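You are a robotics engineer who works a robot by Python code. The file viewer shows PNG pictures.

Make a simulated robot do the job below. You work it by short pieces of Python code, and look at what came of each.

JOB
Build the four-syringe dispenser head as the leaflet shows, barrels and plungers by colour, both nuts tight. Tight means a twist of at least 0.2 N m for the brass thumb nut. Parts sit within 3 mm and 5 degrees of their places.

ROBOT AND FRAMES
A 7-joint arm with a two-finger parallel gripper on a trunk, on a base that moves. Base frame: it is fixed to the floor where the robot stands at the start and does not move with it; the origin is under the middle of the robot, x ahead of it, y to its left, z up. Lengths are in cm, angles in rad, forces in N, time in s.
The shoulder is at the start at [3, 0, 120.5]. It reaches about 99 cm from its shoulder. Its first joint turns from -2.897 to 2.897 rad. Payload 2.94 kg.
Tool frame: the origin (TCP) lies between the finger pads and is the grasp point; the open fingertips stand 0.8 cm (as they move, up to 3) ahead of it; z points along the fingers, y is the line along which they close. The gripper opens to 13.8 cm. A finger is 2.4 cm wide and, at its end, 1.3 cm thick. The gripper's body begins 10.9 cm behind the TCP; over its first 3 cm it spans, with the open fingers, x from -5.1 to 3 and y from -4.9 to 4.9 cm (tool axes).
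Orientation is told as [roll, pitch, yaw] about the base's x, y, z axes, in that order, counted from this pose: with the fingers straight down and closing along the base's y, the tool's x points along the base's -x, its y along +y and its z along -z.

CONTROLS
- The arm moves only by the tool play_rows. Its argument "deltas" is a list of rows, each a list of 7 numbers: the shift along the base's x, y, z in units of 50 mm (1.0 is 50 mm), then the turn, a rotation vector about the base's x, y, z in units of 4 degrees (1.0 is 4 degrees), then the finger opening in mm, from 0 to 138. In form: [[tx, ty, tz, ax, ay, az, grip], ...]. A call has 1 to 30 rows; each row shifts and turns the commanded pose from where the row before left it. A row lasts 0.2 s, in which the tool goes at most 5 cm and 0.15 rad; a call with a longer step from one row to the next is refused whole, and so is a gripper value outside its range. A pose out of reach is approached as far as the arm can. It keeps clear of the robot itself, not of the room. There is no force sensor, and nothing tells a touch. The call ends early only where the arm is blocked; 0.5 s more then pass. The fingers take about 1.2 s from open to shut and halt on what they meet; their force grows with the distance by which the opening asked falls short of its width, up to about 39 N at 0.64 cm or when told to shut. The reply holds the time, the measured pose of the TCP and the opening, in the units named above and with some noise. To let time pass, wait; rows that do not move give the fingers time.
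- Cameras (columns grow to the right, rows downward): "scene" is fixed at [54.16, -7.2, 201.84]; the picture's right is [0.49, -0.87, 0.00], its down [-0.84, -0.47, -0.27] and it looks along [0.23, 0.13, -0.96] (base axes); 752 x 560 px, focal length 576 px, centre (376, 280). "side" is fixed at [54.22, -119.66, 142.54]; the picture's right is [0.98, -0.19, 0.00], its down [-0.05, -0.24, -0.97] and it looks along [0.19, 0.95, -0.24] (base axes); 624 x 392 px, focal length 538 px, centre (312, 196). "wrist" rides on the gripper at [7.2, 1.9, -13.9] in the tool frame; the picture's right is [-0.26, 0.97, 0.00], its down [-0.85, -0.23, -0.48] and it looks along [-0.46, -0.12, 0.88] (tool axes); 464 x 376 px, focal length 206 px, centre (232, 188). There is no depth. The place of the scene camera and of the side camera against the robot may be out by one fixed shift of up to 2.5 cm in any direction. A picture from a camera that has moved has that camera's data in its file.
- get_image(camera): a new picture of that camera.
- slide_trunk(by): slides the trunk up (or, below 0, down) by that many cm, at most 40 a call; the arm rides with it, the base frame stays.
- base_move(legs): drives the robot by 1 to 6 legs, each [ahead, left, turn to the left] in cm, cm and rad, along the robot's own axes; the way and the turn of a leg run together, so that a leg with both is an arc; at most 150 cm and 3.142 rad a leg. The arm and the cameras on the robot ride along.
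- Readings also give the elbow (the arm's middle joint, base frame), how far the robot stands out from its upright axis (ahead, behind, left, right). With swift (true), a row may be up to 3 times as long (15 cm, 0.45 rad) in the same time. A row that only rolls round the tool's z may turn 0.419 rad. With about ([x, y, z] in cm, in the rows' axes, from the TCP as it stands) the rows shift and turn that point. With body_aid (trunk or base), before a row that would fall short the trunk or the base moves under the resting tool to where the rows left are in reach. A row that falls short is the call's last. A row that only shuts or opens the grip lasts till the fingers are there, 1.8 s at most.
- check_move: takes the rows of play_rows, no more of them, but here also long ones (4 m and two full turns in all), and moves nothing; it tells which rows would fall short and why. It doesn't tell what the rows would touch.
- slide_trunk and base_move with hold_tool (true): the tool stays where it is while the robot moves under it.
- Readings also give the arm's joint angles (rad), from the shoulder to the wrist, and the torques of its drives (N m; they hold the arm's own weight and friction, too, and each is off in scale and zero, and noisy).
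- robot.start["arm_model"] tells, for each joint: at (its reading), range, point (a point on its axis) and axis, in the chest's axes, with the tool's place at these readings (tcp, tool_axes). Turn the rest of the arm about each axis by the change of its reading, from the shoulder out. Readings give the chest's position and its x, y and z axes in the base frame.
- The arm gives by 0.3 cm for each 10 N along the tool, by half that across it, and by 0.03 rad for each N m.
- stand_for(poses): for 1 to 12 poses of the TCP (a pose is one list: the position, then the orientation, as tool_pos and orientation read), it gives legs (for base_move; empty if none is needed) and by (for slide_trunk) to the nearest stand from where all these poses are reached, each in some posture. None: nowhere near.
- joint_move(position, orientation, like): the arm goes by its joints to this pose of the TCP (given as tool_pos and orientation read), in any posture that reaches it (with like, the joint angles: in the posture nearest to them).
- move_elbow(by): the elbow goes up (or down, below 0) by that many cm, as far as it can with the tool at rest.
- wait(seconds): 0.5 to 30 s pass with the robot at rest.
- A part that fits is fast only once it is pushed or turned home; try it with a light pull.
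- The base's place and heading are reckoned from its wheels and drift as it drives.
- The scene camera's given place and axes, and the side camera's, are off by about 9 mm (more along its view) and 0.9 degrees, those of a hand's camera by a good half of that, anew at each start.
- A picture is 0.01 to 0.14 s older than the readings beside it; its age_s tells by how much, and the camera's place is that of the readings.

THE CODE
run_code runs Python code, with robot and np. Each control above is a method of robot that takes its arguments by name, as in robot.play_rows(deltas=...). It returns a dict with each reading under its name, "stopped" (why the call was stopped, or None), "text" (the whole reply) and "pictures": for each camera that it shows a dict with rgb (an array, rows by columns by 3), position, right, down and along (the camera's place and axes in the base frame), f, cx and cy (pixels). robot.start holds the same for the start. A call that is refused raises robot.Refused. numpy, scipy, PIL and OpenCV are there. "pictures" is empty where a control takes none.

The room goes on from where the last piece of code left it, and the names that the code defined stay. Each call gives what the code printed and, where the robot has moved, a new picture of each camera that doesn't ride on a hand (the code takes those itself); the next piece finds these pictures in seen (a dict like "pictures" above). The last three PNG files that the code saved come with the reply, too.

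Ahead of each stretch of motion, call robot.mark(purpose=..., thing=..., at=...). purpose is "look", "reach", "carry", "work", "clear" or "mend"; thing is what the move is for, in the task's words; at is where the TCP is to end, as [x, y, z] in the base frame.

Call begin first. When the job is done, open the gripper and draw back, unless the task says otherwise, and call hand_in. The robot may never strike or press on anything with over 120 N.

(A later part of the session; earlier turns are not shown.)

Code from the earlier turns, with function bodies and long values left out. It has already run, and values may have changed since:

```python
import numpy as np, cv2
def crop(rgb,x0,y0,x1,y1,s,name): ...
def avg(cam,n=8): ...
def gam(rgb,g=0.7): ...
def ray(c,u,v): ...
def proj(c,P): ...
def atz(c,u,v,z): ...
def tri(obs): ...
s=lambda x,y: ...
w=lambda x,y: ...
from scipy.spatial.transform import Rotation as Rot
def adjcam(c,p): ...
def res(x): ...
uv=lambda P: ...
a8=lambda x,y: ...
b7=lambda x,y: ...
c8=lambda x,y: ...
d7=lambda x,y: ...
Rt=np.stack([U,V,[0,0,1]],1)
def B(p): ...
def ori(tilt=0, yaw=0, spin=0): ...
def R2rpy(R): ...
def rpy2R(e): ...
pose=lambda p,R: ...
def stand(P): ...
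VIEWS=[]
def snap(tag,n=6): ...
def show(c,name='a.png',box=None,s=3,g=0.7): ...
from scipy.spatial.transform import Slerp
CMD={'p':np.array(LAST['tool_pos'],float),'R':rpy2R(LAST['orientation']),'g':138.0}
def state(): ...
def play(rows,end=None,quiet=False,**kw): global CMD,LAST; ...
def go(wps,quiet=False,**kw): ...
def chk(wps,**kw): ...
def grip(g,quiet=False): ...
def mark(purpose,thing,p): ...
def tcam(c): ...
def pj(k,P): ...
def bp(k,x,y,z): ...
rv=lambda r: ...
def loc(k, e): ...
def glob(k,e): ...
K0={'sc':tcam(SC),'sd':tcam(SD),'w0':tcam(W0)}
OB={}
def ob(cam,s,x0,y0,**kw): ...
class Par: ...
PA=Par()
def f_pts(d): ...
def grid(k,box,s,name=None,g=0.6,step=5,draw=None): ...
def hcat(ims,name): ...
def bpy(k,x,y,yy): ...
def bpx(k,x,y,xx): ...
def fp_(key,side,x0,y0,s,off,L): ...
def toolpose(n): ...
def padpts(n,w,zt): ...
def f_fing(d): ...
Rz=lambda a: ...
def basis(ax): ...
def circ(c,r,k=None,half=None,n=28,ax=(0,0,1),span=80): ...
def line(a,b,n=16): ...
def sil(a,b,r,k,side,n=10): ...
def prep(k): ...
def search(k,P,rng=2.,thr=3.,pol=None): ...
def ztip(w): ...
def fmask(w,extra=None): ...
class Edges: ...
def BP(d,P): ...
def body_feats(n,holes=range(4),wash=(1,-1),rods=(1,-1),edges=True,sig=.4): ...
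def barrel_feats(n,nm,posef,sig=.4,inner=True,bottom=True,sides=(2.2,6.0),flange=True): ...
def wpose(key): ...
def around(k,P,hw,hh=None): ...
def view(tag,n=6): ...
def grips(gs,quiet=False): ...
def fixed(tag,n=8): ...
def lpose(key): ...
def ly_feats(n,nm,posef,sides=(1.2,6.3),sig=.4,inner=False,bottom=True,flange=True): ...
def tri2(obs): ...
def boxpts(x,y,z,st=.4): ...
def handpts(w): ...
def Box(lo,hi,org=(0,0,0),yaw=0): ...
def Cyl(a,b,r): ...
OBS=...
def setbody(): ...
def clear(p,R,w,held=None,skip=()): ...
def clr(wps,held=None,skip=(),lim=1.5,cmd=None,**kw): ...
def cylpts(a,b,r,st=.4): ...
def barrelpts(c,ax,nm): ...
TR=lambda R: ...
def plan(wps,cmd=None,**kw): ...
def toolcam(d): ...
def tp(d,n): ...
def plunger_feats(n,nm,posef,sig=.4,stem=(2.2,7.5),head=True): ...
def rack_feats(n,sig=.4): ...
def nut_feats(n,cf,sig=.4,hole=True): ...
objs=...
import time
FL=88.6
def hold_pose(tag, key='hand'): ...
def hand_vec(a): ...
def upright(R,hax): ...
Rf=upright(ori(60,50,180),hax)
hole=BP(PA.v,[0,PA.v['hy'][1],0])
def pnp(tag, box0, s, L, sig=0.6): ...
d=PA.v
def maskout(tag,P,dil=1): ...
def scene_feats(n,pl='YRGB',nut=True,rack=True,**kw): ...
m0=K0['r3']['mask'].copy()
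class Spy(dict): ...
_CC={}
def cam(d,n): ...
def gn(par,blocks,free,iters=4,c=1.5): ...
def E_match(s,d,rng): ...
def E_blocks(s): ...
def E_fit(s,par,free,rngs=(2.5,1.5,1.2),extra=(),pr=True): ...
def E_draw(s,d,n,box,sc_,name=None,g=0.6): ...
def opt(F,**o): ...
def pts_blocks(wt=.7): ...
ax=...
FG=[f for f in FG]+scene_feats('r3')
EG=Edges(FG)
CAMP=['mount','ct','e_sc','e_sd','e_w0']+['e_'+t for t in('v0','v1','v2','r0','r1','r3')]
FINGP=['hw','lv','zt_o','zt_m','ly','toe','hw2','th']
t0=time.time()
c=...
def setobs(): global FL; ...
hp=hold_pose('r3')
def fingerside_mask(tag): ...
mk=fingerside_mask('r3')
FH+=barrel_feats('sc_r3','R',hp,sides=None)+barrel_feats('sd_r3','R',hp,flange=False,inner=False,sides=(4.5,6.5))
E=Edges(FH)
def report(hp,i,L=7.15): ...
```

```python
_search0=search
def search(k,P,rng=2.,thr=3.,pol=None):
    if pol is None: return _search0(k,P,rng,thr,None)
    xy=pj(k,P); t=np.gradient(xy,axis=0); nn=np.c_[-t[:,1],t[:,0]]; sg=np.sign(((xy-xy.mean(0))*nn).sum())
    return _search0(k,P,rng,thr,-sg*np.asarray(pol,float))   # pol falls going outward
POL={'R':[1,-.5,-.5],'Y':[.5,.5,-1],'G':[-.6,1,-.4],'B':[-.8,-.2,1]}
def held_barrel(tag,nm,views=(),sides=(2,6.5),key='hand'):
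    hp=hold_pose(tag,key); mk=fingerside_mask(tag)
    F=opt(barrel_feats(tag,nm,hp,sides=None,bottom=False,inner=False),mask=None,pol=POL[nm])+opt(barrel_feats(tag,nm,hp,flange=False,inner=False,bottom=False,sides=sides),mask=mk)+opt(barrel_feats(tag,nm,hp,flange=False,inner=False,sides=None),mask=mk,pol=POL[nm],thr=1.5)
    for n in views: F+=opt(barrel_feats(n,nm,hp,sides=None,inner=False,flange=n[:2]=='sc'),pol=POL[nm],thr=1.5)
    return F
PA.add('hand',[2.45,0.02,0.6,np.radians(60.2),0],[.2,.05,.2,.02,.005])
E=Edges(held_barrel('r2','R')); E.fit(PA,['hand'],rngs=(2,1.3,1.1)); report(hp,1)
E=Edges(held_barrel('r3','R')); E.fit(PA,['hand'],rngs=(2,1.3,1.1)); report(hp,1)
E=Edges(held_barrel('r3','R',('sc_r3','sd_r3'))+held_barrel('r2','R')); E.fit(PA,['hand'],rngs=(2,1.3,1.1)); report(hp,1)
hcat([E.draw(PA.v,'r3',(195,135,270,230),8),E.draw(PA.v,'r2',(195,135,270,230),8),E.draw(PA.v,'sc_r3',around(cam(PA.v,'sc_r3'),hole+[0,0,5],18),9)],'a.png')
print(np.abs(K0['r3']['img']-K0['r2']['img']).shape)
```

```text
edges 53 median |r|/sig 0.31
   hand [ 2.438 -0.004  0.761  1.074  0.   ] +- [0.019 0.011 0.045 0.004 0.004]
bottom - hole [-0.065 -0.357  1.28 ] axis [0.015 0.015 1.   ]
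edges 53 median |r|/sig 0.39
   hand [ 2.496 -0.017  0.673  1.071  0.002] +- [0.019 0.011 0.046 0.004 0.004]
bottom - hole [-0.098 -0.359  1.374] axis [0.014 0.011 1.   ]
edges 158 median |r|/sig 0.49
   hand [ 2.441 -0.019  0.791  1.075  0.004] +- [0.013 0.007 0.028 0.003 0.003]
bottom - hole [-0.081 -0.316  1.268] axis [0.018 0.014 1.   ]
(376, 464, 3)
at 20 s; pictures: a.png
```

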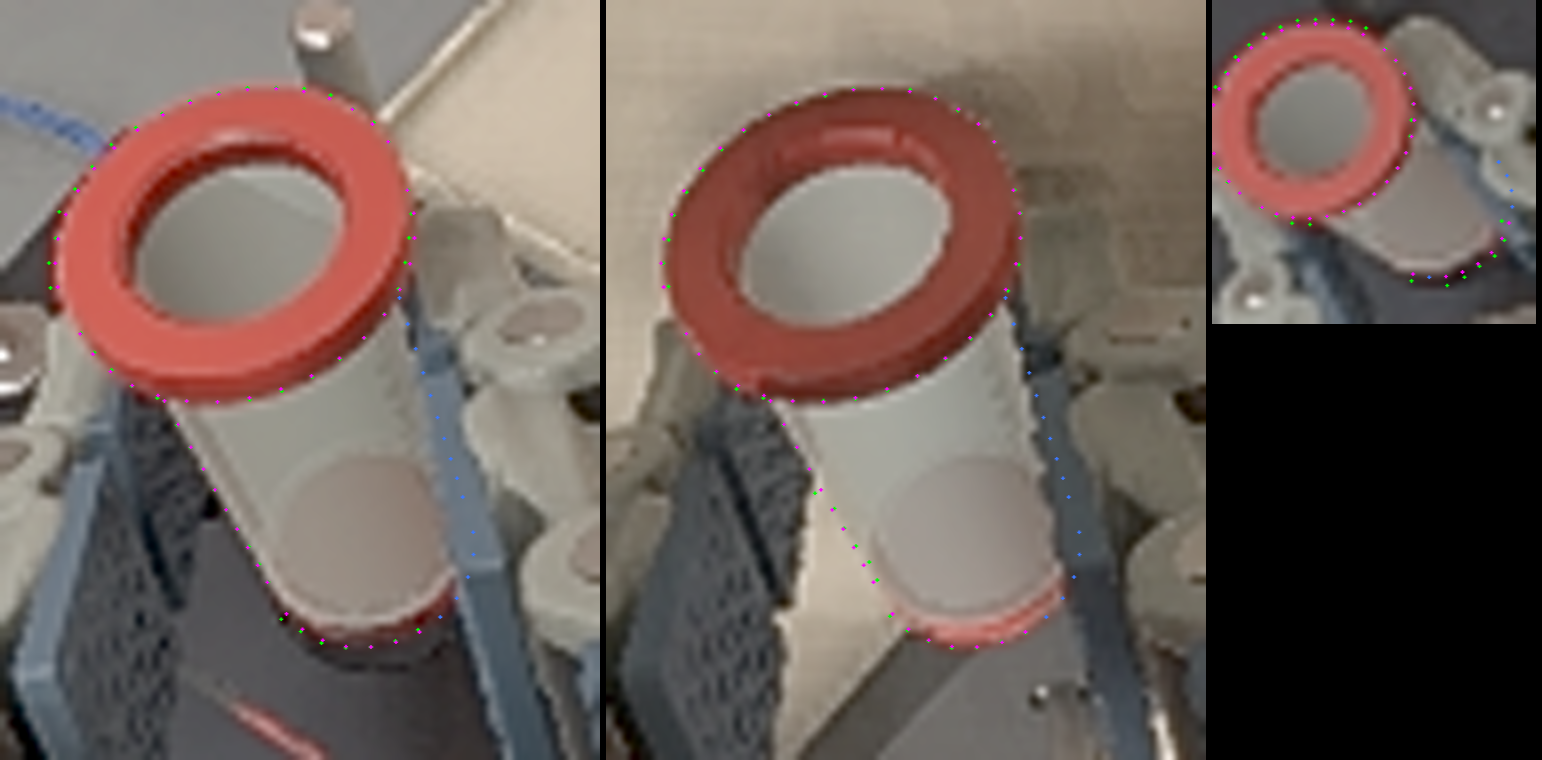

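```python
PA.add('hand',[2.46,0,0.70,np.radians(60.5),0],[.05,.03,.06,.004,.003])
E=Edges(opt(barrel_feats('r3','R',hold_pose('r3'),sides=None,bottom=False),mask=None)+opt(barrel_feats('r2','R',hold_pose('r2'),sides=None,bottom=False),mask=None)+barrel_feats('sc_r3','R',hp,sides=None,bottom=False)); E.fit(PA,['hand'],rngs=(1.3,1.1))
c,ax,hole=report(hp,1)
def corrected(tag,pt_now,pt_goal,ax_now=None,ax_goal=(0,0,1),dR=None):
    # new commanded pose (table pos, base R) that takes a point riding with the tool from pt_now to pt_goal
    p,R=tp(PA.v,tag)
    if dR is None: dR=np.eye(3) if ax_now is None else rv(np.cross(ax_now,ax_goal))
    pn=np.asarray(pt_goal)+dR@(p-pt_now)
    return uv(CMD['p'])+(pn-p),Rt@dR@TR(CMD['R'])
pn,Rn=corrected('r3',c-7.15*ax,hole+[0,0,.3],ax)
go([(pn,Rn,None)],speed=4)
def locate(tag,held=None,feats=None,pr=True):
    # camera from the picture of the fixed things
    PA.prior['e_'+tag]=(np.zeros(6),np.array([.1]*3+[.002]*3)); m0=K0[tag]['mask']
    if held is not None: p,R=tp(PA.v,tag); m0=m0|maskout(tag,held@R.T+p)
    E=Edges(opt(feats or scene_feats(tag),mask=m0)); E.fit(PA,['e_'+tag],rngs=(2.5,1.5,1.1),pr=pr); return E
k=view('r4'); fixed('r4'); hc,hax=hand_vec(PA.v['hand']); E=locate('r4',barrelpts(hc,hax,'R'))
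c,ax,hole=report(hold_pose('r4'),1)
def ring_overlay(n,c,ax,nm,i,hw,s,L=7.15):
    k=cam(PA.v,n); hole=BP(PA.v,[0,PA.v['hy'][i],0])
    return grid(k,around(k,hole+[0,0,.5],hw),s,g=.5,draw=[(pj(k,circ(c-L*ax,PA.v['dim'+nm][2],k,'near',16,ax)),(255,255,0)),(pj(k,circ(hole,PA.v['hr'][i],k,'near',16)),(0,255,255))])
hcat([ring_overlay('r4',c,ax,'R',1,22,14),ring_overlay('sc_r4',c,ax,'R',1,14,16),ring_overlay('sd_r4',c,ax,'R',1,12,18)],'a.png')
```

```text
edges 144 median |r|/sig 0.42
   hand [ 2.44  -0.005  0.726  1.053  0.   ] +- [0.012 0.007 0.028 0.003 0.003]
bottom - hole [ 0.013 -0.263  1.298] axis [ 0.001 -0.001  1.   ]
t 21.5 tcp [ 64.669  12.578 103.58 ] cmd [ 64.824  12.656 103.616] rot err deg [0.267 0.002 0.243] grip 2.85 stopped None
  q [-0.335, 0.595, -0.585, 2.395, 1.681, 1.333, 0.295] tau [0.24, -12.91, -1.41, -4.15, 0.53, 1.57, -0.22] chest [14.09, 17.95, 120.5] elbow [ 44.716   8.958 148.85 ]
r4 tcp(cam) [ 64.785  12.561 103.834] minus cmd [-0.039 -0.095  0.218] rot [0.233 0.124 0.15 ]
edges 325 median |r|/sig 0.23
   e_r4 [-0.005 -0.066 -0.019 -0.001 -0.002  0.001] +- [0.017 0.019 0.021 0.001 0.001 0.   ]
bottom - hole [-0.059  0.074  0.315] axis [ 0.001 -0.001  1.   ]
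at 22 s; pictures: scene, side, a.png
```

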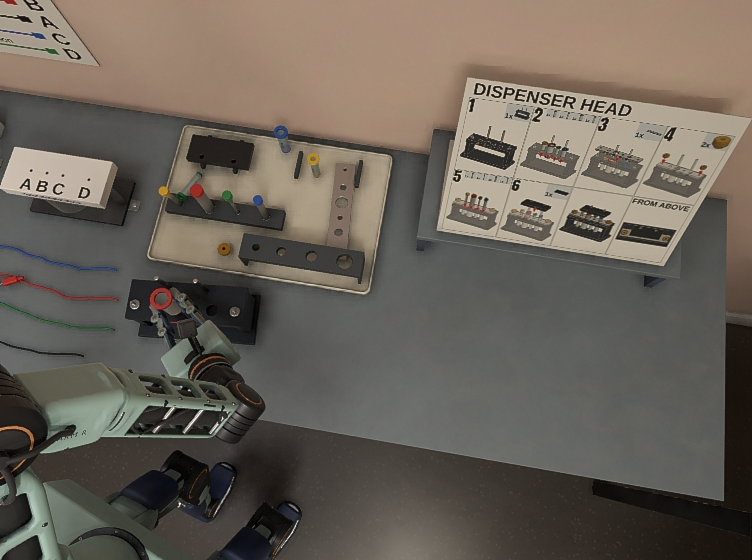

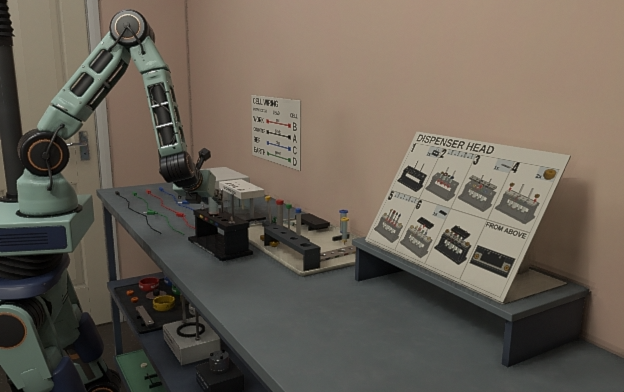

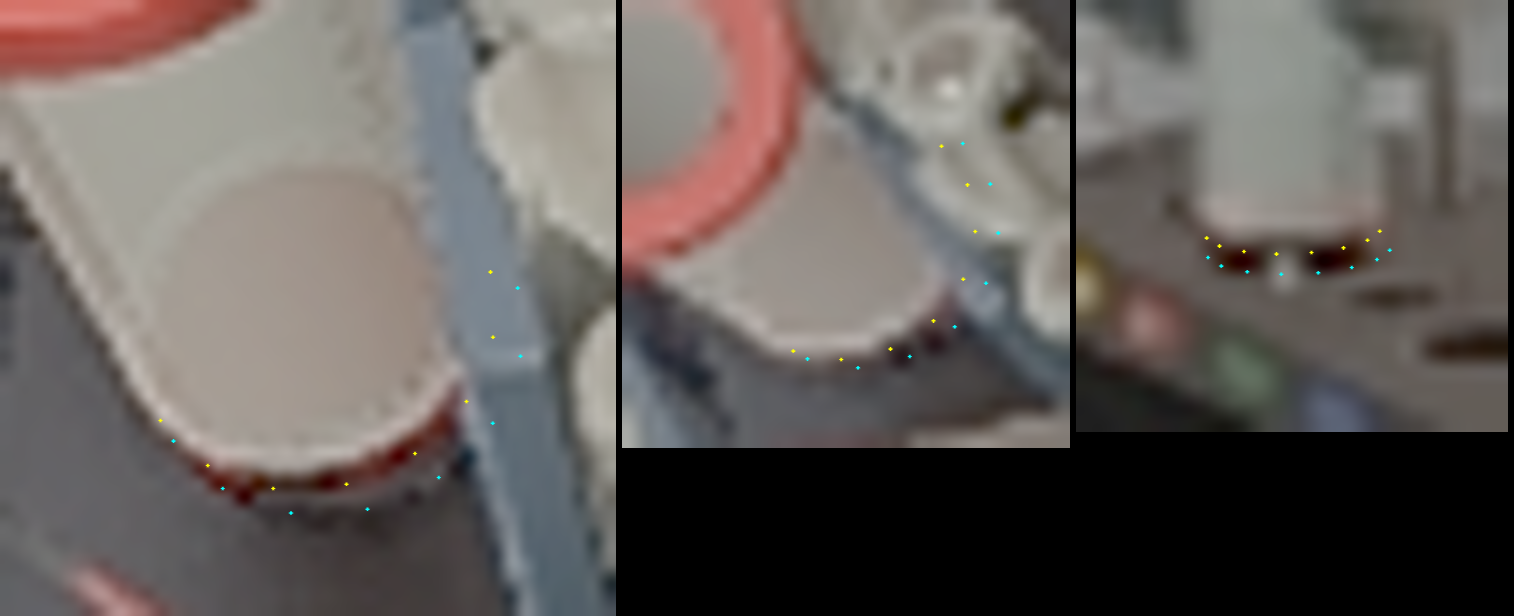

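```python
p0=uv(CMD['p']); wp=[(p0+[.045,-.05,-.25],None,None,2),(p0+[.045,-.05,-2.85],None,None)]
clr(wp,speed=3); go(wp,speed=3)
k=view('r5'); E=locate('r5',barrelpts(hc,hax,'R'))
PA.add('h2',PA.v['hand'],[.3,.05,.3,.004,.003]); E2=Edges(opt(barrel_feats('r5','R',hold_pose('r5','h2'),sides=None,bottom=False),mask=None)); E2.fit(PA,['h2']); print(PA.v['hand'])
report(hold_pose('r5','h2'),1); E2.draw(PA.v,'r5',(150,100,330,260),7,'a.png')
```

```text
7 rows; near: [((0.2, 'f-', 6), 'body')]
t 23.2 tcp [ 64.927  12.495 100.71 ] cmd [ 64.869  12.606 100.766] rot err deg [ 0.176 -0.107  0.052] grip 2.85 stopped None
  q [-0.305, 0.693, -0.543, 2.379, 1.737, 1.356, 0.218] tau [-1.11, -14.75, -1.2, -2.46, -0.01, 1.75, -0.16] chest [14.1, 17.93, 120.5] elbow [ 47.568   8.228 146.69 ]
r5 tcp(cam) [ 64.78   12.698 100.861] minus cmd [-0.089  0.092  0.095] rot [ 0.203 -0.039  0.208]
edges 327 median |r|/sig 0.33
   e_r5 [ 0.102 -0.2   -0.013 -0.001  0.    -0.001] +- [0.012 0.015 0.018 0.001 0.001 0.   ]
edges 48 median |r|/sig 0.45
   h2 [2.495 0.019 0.608 1.052 0.   ] +- [0.021 0.011 0.052 0.004 0.003]
[ 2.44  -0.005  0.726  1.053  0.   ]
bottom - hole [ 0.012 -0.014 -2.558] axis [-0.    -0.001  1.   ]
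at 23 s; pictures: scene, side, a.png
```

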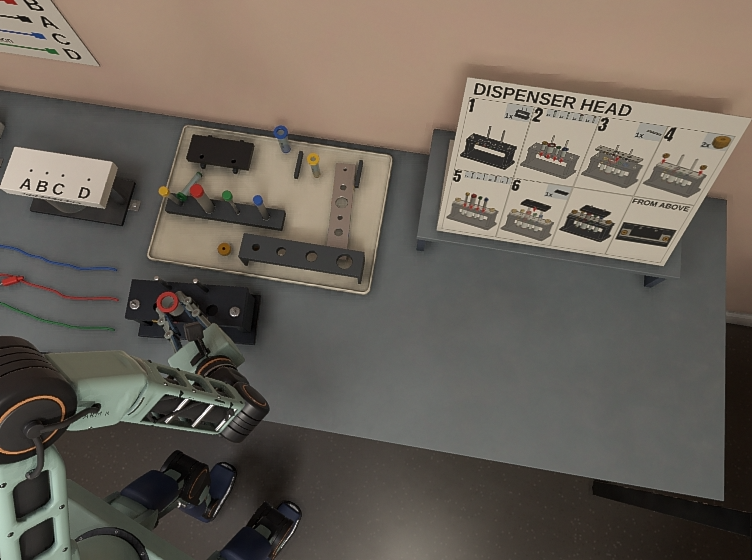

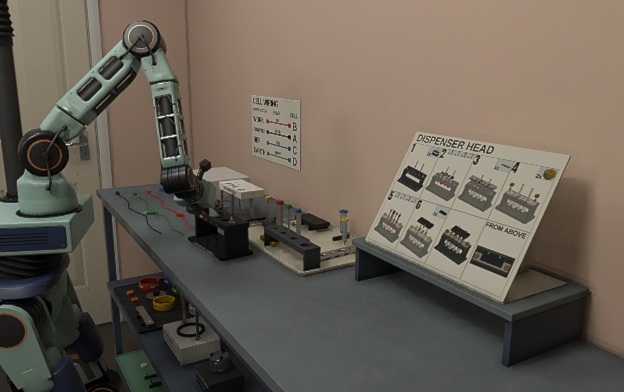

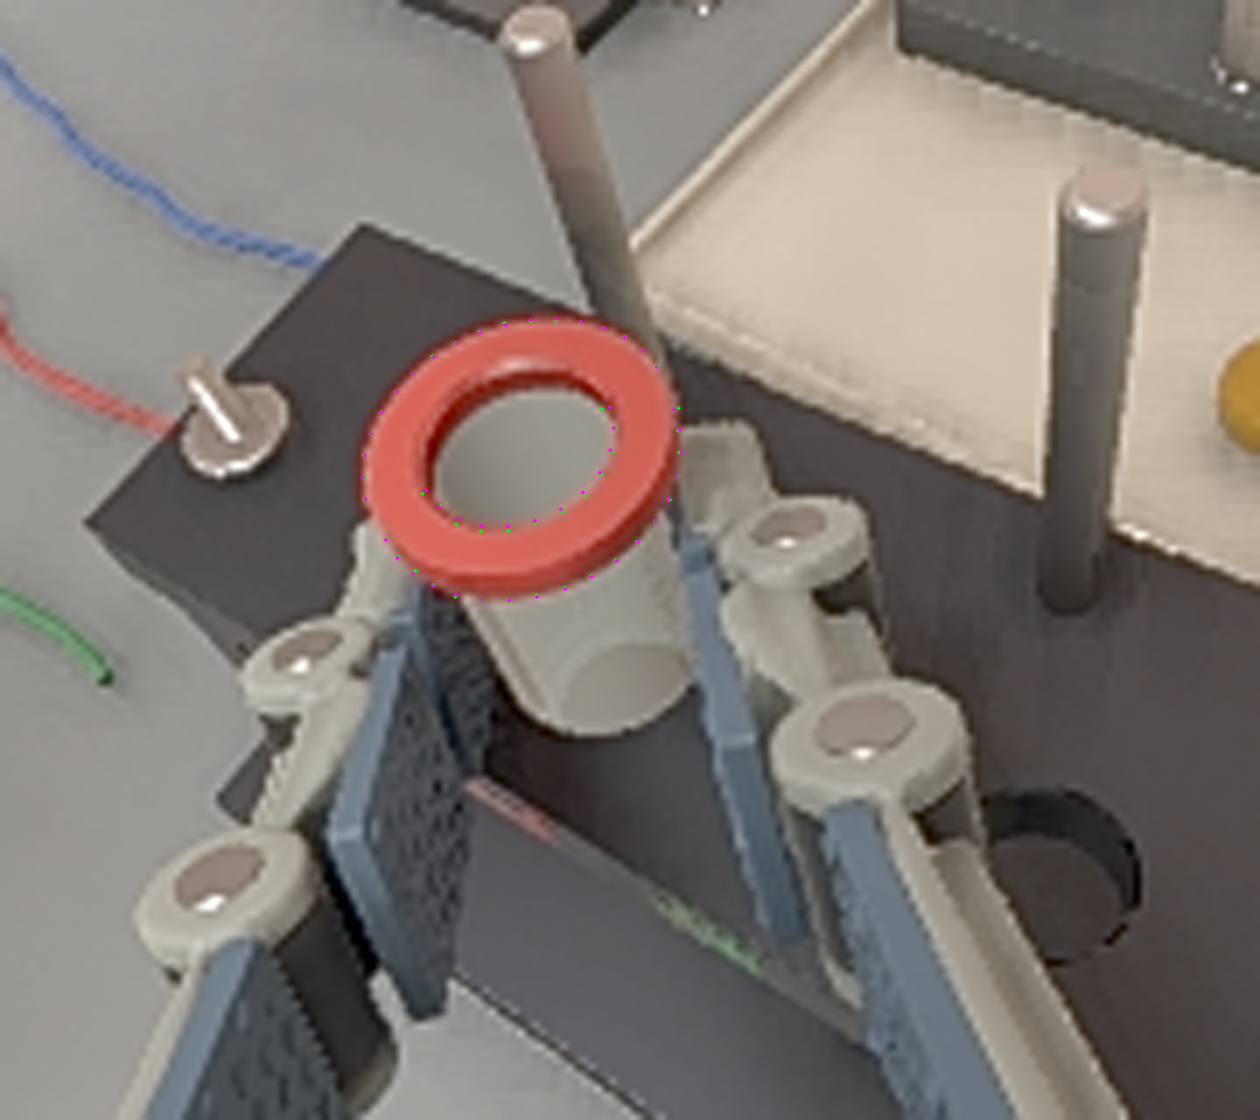

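```python
p,R=tp(PA.v,'r5'); print(sorted([(round(v[0],2),v[1],n) for n,v in clear(p,R,4.3).items() if v[0]<1.5]))
mark('clear','red barrel',p-6*R[:,2])
grips([32,32,32,43,43,43])
k=view('r6'); grid(k,(150,100,330,260),7,'a.png')
```

```text
[(np.float64(0.24), 'f-', 'body'), (np.float64(1.32), 'f+', 'rodR')]
t 25.2 tcp [ 64.915  12.52  100.69 ] cmd [ 64.869  12.606 100.766] rot err deg [0.242 0.061 0.179] grip 4.27 stopped None
  q [-0.304, 0.695, -0.541, 2.377, 1.735, 1.358, 0.22] tau [0.06, -14.27, -2.02, -2.89, 0.32, 1.49, -0.17] chest [14.09, 17.95, 120.5] elbow [ 47.455   8.588 146.52 ]
r6 tcp(cam) [ 64.956  12.529 100.837] minus cmd [ 0.087 -0.077  0.071] rot [0.28  0.032 0.243]
at 25 s; pictures: scene, side, a.png
```

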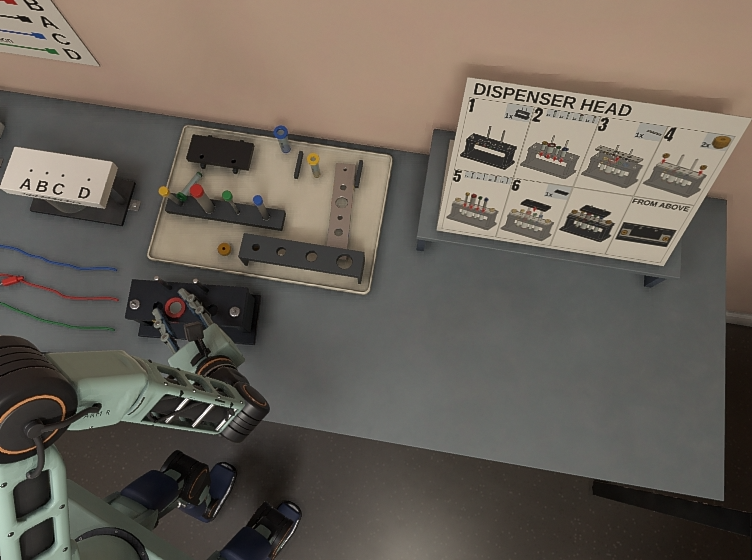

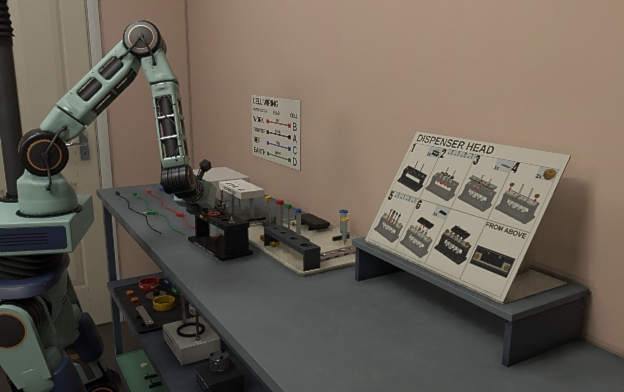

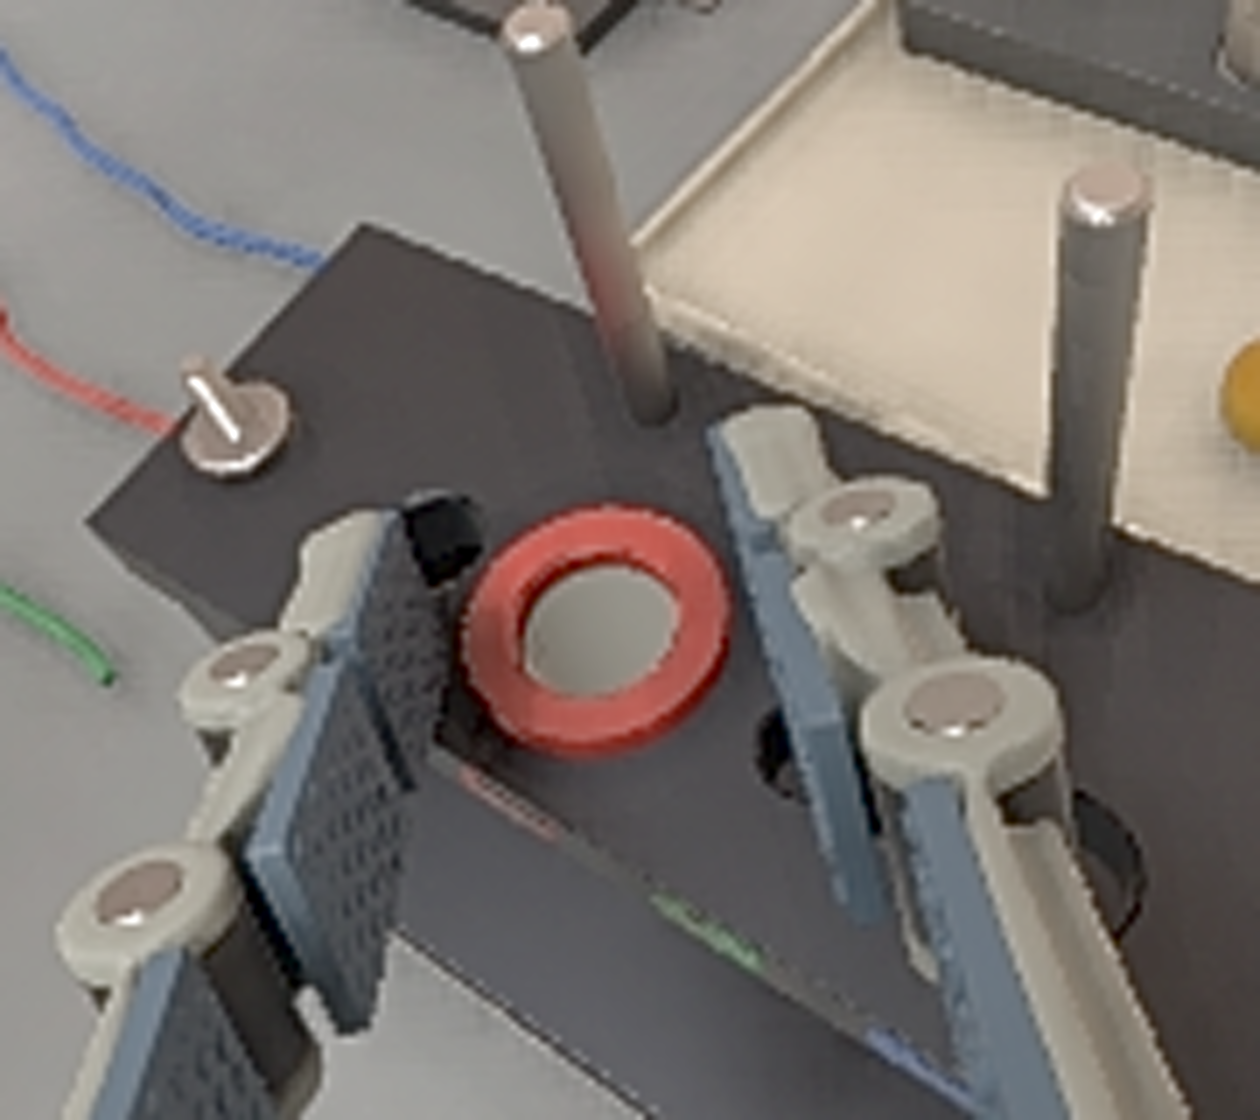

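```python
for t in K0:
    if 'e_'+t in PA.prior and t[:2] not in('sc','sd','w0'): PA.prior['e_'+t]=(np.zeros(6),np.array([.09]*3+[.0015]*3))
locate('r6',pr=False)
def seat_check(tags,nm,i):
    PA.add('seat',np.r_[BP(PA.v,[0,PA.v['hy'][i],.43]),0,0],[.2,.2,1,.003,.003])
    E=Edges(sum([opt(barrel_feats(t,nm,wpose('seat'),sides=None,bottom=False)) for t in tags],[])); E.fit(PA,['seat'],pr=False); print(nm,'flange top rel. hole',PA.v['seat'][:3]-BP(PA.v,[0,PA.v['hy'][i],0]))
fixed('r6'); seat_check(['r6','sc_r6'],'R',1)
PA.add('lyG',[89.95,21.3,91.5,-0.25,0.28],[.5,.5,.5,.1,.05]); PA.add('dimG',[1.04,.38,.62],.05)
def occl(tag,names):
    m=K0[tag].get('mask'); m=np.zeros(K0[tag]['rgb'].shape[:2],bool) if m is None else m.copy()
    for nm in names:
        c,ax=wpose('pl'+nm)(PA.v); m|=maskout(tag,cylpts(c,c-1.1*ax,PA.v['pd'+nm][0]),0)|maskout(tag,cylpts(c,c-9*ax,PA.v['pd'+nm][1]),0)
    return m
F=[]
for t,bot in(('sc',1),('r1',1),('r3',0),('r4',0),('r6',0),('r0',0),('v2',1)):
    F+=opt(ly_feats(t,'G',lpose('lyG'),bottom=bot,sides=(1.5,6.5) if t not in('r0','v2') else None),mask=occl(t,'YR'))
E=Edges(F);E.fit(PA,['lyG','dimG'])
hcat([E.draw(PA.v,n,around(cam(PA.v,n),PA.v['lyG'][:3]+[3,-1,-1],hw,24),sc_) for n,hw,sc_ in(('r1',24,9),('sc',20,9),('r3',26,9),('v2',14,9))],'a.png')
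hcat([grid(cam(PA.v,n),around(cam(PA.v,n),[80.8,4,91],hw),sc_,g=.5) for n,hw,sc_ in(('r3',34,10),('r6',38,10))],'b.png')
```

```text
R flange top rel. hole [-0.036  0.048  0.543]
edges 287 median |r|/sig 0.41
   lyG [89.747 21.319 91.606 -0.233  0.314] +- [0.015 0.008 0.015 0.003 0.003]
   dimG [1.076 0.38  0.644] +- [0.007 0.05  0.006]
at 25 s; pictures: a.png, b.png
```

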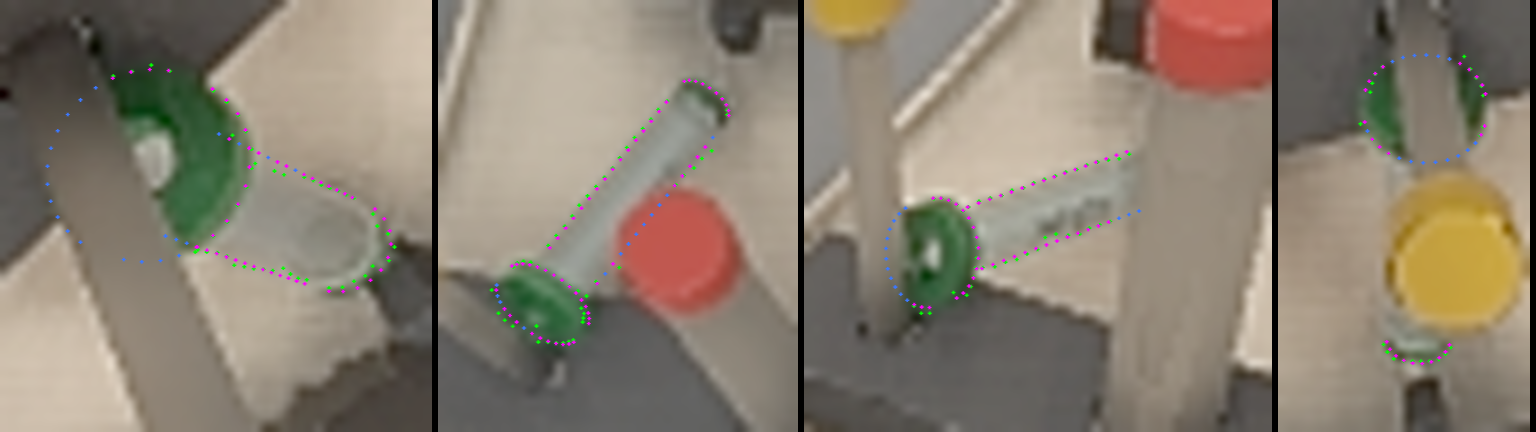

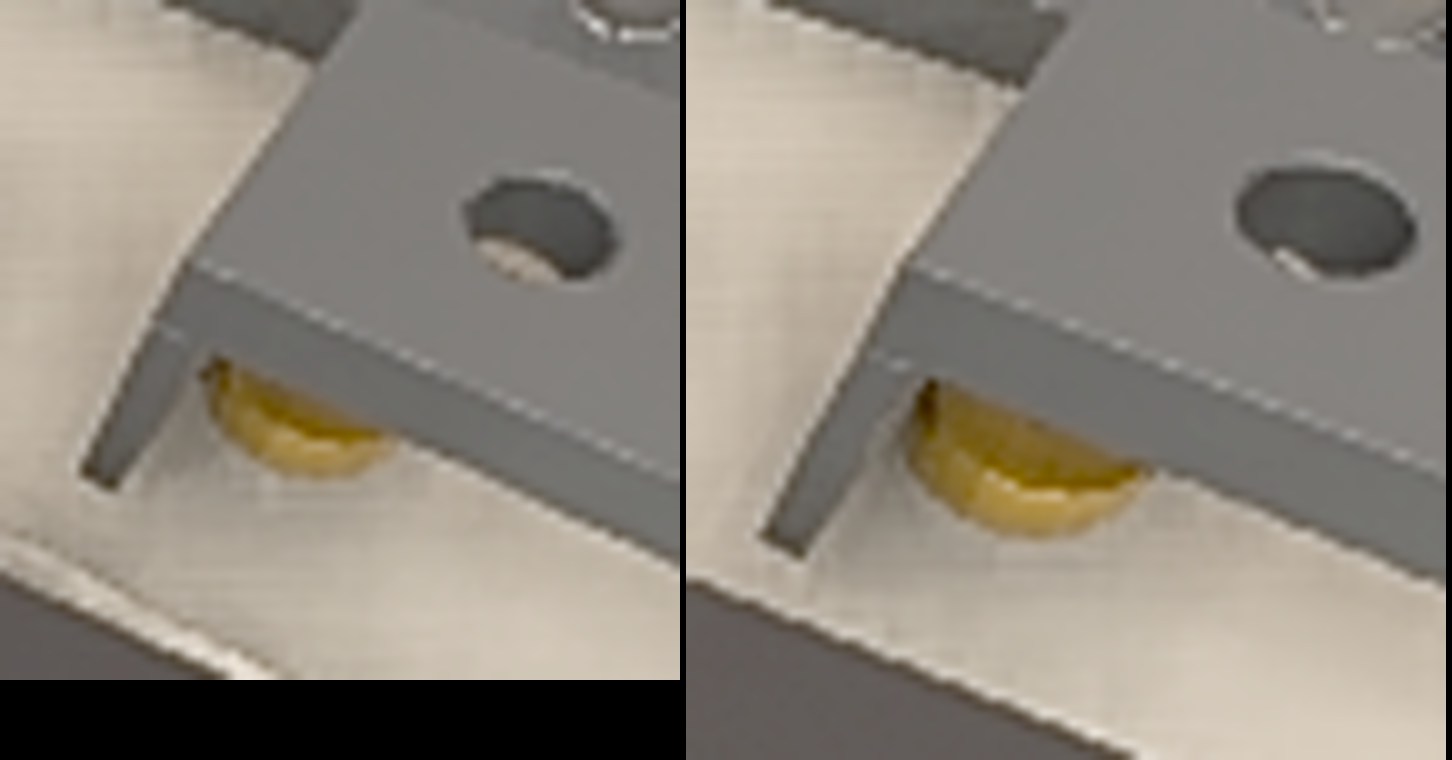

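```python
PA.add('brg',[78.42,83.25,5.85,-17.9,94.6,93.3,5.15],.3); PA.add('nut2p',[80.8,3.8,90.35],[.6,.6,.03]); PA.add('fl2',88.88,.2)
def bridge_feats(n,which,sig=.4):
    b=lambda d:d['brg']; F=[]
    L={'ft':lambda d:([b(d)[0],5,b(d)[4]],[b(d)[0],-8,b(d)[4]]),'fb':lambda d:([b(d)[0],1.5,b(d)[5]],[b(d)[0],-8,b(d)[5]]),'bt':lambda d:([b(d)[1],-.5,b(d)[4]],[b(d)[1],-10,b(d)[4]]),
       'lt':lambda d:([78.8,b(d)[2],b(d)[4]],[83,b(d)[2],b(d)[4]]),'lo':lambda d:([b(d)[0],b(d)[2],89.3],[b(d)[0],b(d)[2],94.2]),'li':lambda d:([b(d)[0],b(d)[6],89.2],[b(d)[0],b(d)[6],91.5]),
       'lf':lambda d:([b(d)[0],5.25,d['fl2'][0]],[b(d)[0],5.75,d['fl2'][0]]),'lb':lambda d:([78.8,b(d)[2],d['fl2'][0]],[83,b(d)[2],d['fl2'][0]]),'lk':lambda d:([b(d)[1],b(d)[2],89.3],[b(d)[1],b(d)[2],94.2])}
    for w_ in which: F.append((n,lambda d,k,w_=w_:line(*L[w_](d),14 if w_!='lf' else 4),sig))
    return F
F=[]
for t in('r3','r4','r6'): F+=bridge_feats(t,['ft','fb','bt','lt','lo','li','lf'])
for t in('v2','r0'): F+=bridge_feats(t,['ft','bt','lt','lo','lb','lk'])
F+=bridge_feats('sc',['ft','bt','lt'])
E=Edges(F);E.fit(PA,['brg','fl2'])
F2=[]
for t in('r3','r4','r6'):
    F2+=[(t,lambda d,k:circ(d['nut2p']-[0,0,1.25],1.22,k,'near',28,span=62),.4,{'pol':POL['Y']}),(t,lambda d,k:circ(d['nut2p'],1.17,k,'near',20,span=40),.5)]
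F2+=[('sd',lambda d,k:circ(d['nut2p']-[0,0,1.25],1.22,k,'near',28),.5,{'pol':POL['Y']})]
E2=Edges(F2);E2.fit(PA,['nut2p'],rngs=(3,2,1.5))
E.f+=E2.f;E.m+=E2.m
hcat([E.draw(PA.v,n,around(cam(PA.v,n),[80.8,4,91],hw),sc_,g=.5) for n,hw,sc_ in(('r6',38,10),('r0',38,9))],'b.png')
```

```text
edges 395 median |r|/sig 0.26
   brg [ 78.288  83.304   5.934 -17.9    94.767  93.303   5.306] +- [0.007 0.008 0.004 0.3   0.01  0.018 0.008]
   fl2 [88.85] +- [0.018]
edges 84 median |r|/sig 0.66
   nut2p [81.     3.99  90.362] +- [0.021 0.015 0.027]
at 25 s; pictures: b.png
```

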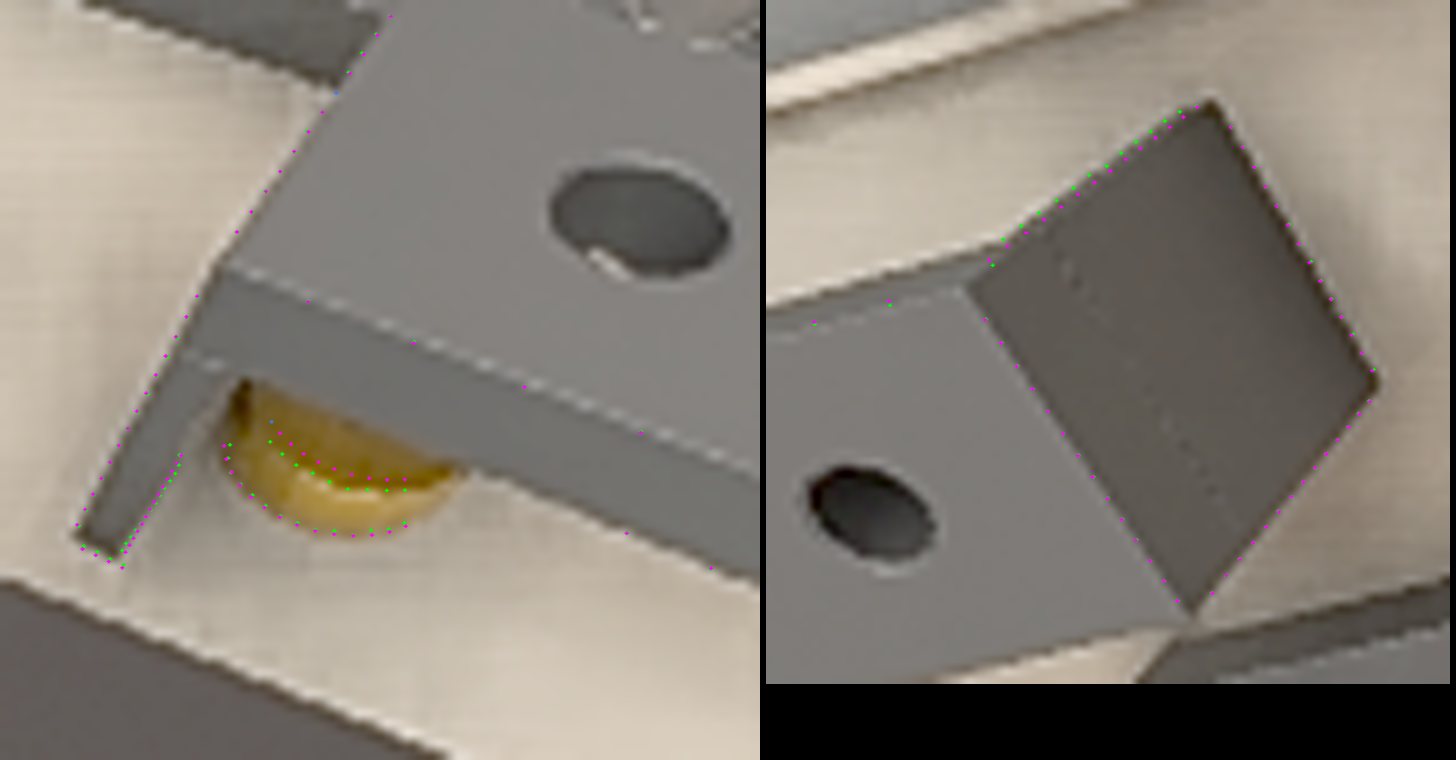

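```python
b=PA.v['brg']; OBS.update({'bridge':Box((b[0],b[3],b[5]),(b[1],b[2],b[4])),'legL':Box((b[0],b[6],88),(b[1],b[2],94)),'legR':Box((b[0],b[3],88),(b[1],b[3]+.65,94))})
def seatobs(nm,i):
    h=BP(PA.v,[0,PA.v['hy'][i],0]); OBS['fl'+nm]=Cyl(h,h+[0,0,.48],PA.v['dim'+nm][0])
seatobs('R',1)
def near(p,R,w,lim=1.5,**kw): return sorted([(round(float(v[0]),2),v[1],n) for n,v in clear(p,R,w,**kw).items() if v[0]<lim])
c,ax=lpose('lyG')(PA.v); hd=np.degrees(PA.v['lyG'][3])
for tl in(8,12,15):
  for s_,d_ in((2.8,.6),(3.0,.65),(3.2,.7)):
    Rg=ori(tl,hd); z_=TR(Rg)[:,2]; pg=c-s_*ax-(2.85-d_)*z_; print(tl,s_,near(pg,TR(Rg),2.3))
```

```text
8 2.8 [(-0.17, 'f-', 'prack'), (0.88, 'f-', 'plR'), (1.11, 'f+', 'floor')]
8 3.0 [(-0.0, 'f-', 'prack'), (0.88, 'f-', 'plR'), (1.0, 'f+', 'floor')]
8 3.2 [(0.15, 'f-', 'prack'), (0.88, 'f+', 'floor'), (0.88, 'f-', 'plR')]
12 2.8 [(-0.16, 'f-', 'prack'), (0.88, 'f-', 'plR'), (1.03, 'f+', 'floor'), (1.04, 'f-', 'plY')]
12 3.0 [(-0.03, 'f-', 'prack'), (0.88, 'f-', 'plR'), (0.92, 'f+', 'floor'), (1.2, 'f-', 'plY')]
12 3.2 [(0.16, 'f-', 'prack'), (0.81, 'f+', 'floor'), (0.88, 'f-', 'plR'), (1.37, 'f-', 'plY')]
15 2.8 [(-0.13, 'f-', 'prack'), (0.64, 'f-', 'plY'), (0.88, 'f-', 'plR'), (0.98, 'f+', 'floor')]
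15 3.0 [(-0.01, 'f-', 'prack'), (0.79, 'f-', 'plY'), (0.87, 'f+', 'floor'), (0.88, 'f-', 'plR')]
15 3.2 [(0.13, 'f-', 'prack'), (0.76, 'f+', 'floor'), (0.88, 'f-', 'plR'), (0.91, 'f-', 'plY')]
at 25 s; pictures: none, as the robot has not moved
```

```python
Rg=ori(11,hd); z_=TR(Rg)[:,2]; pg=c-3.4*ax-(2.85-.62)*z_; print(near(pg,TR(Rg),2.2))
p0=uv(CMD['p']); R0=CMD['R']; z0=TR(R0)[:,2]; sl=Slerp([0,1],Rot.from_matrix([R0,Rg]))
wp=[(p0-2*z0+[0,0,4],R0,43),([68,13,112],sl(.3).as_matrix(),43),([84,19,109],sl(.85).as_matrix(),22),(pg-10*z_+[1.0,0,0],Rg,22),(pg-3.2*z_,Rg,22,10)]
clr(wp,speed=18,wspeed=.7); chk(wp+[(pg,Rg,22)],speed=18,wspeed=.7)
```

```text
[(0.33, 'f-', 'prack'), (0.85, 'f+', 'floor'), (0.93, 'f-', 'plR')]
24 rows; near: [((0.41, 'f+', 0), 'flR'), ((0.82, 'f-', 0), 'body'), ((0.93, 'f-', 23), 'plR'), ((1.42, 'f+', 0), 'rodR')]
25 every row is in reach
at 25 s; pictures: scene, side
```

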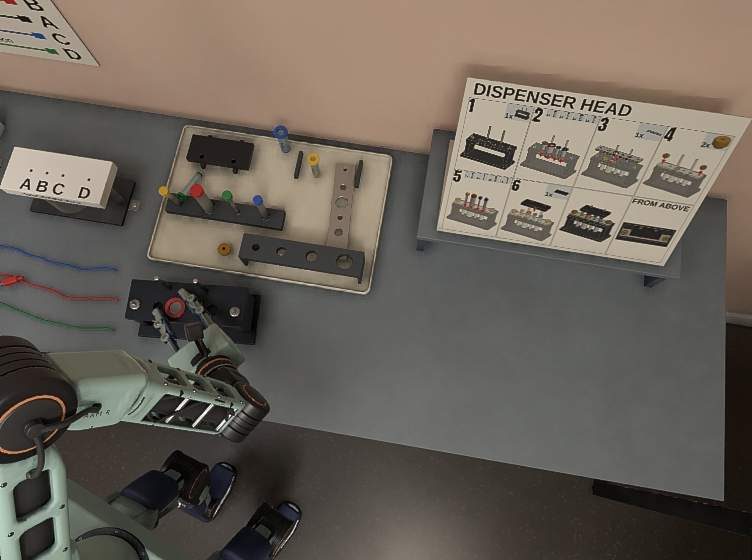

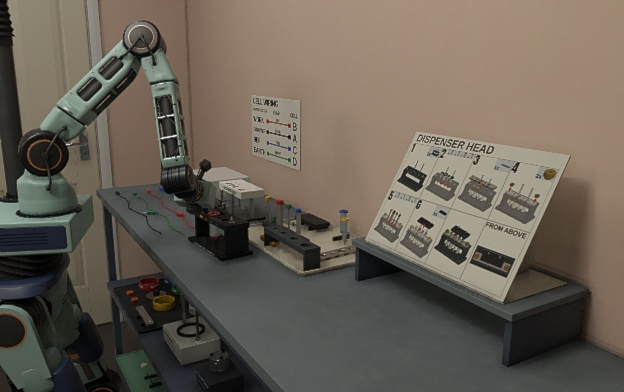

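```python
wp=[(p0-2*z0+[0,0,4],R0,43,12),([68,13,112],sl(.3).as_matrix(),43),([84,19,111],sl(.85).as_matrix(),22),(pg-12*z_+[1.6,0,0],Rg,22),(pg-3.2*z_,Rg,22,10)]
clr(wp,speed=18,wspeed=.7,lim=2.5)
mark('reach','green barrel',pg)
go(wp,speed=18,wspeed=.7)
k=view('g0')
def tray_feats(n,pl='YRGB'):
    F=rack_feats(n)[:2]
    for nm in pl: F+=plunger_feats(n,nm,wpose('pl'+nm))
    return F
E=locate('g0',feats=tray_feats('g0')+nut_feats('g0',lambda d:d['nut1p']))
PA.add('tmp',PA.v['lyG'],[.1,.1,.05,.02,.01]); E2=Edges(opt(ly_feats('g0','G',lpose('tmp')),mask=occl('g0','YR')));E2.fit(PA,['tmp']);print(PA.v['lyG'])
E.f+=E2.f;E.m+=E2.m; E.draw(PA.v,'g0',(60,20,360,300),5,'a.png'); print(tp(PA.v,'g0')[0]-uv(CMD['p']))
```

```text
26 rows; near: [((0.24, 'f+', 0), 'flR'), ((0.59, 'f-', 0), 'body'), ((0.93, 'f-', 25), 'plR'), ((1.42, 'f+', 0), 'rodR'), ((1.57, 'f-', 25), 'plY'), ((2.24, 'f+', 0), 'rodL'), ((2.42, 'f-', 25), 'prack')]
t 30.9 tcp [91.858 20.778 95.96 ] cmd [91.885 20.812 95.885] rot err deg [ 0.313  0.101 -0.085] grip 2.15 stopped None
  q [-0.764, 1.112, -0.559, 1.0, 0.517, 0.972, 0.157] tau [0.48, -23.21, -3.62, -7.86, -0.13, -0.25, -0.1] chest [14.05, 17.98, 120.58] elbow [ 53.654  23.125 133.89 ]
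g0 tcp(cam) [91.724 20.749 96.155] minus cmd [-0.161 -0.063  0.27 ] rot [ 0.173  0.094 -0.183]
edges 252 median |r|/sig 0.35
   e_g0 [ 0.122 -0.068 -0.018  0.002  0.001  0.001] +- [0.017 0.011 0.017 0.001 0.001 0.001]
edges 31 median |r|/sig 0.33
   tmp [89.774 21.322 91.614 -0.242  0.315] +- [0.027 0.018 0.047 0.005 0.007]
[89.747 21.319 91.606 -0.233  0.314]
[-0.045 -0.099  0.237]
at 31 s; pictures: scene, side, a.png
```

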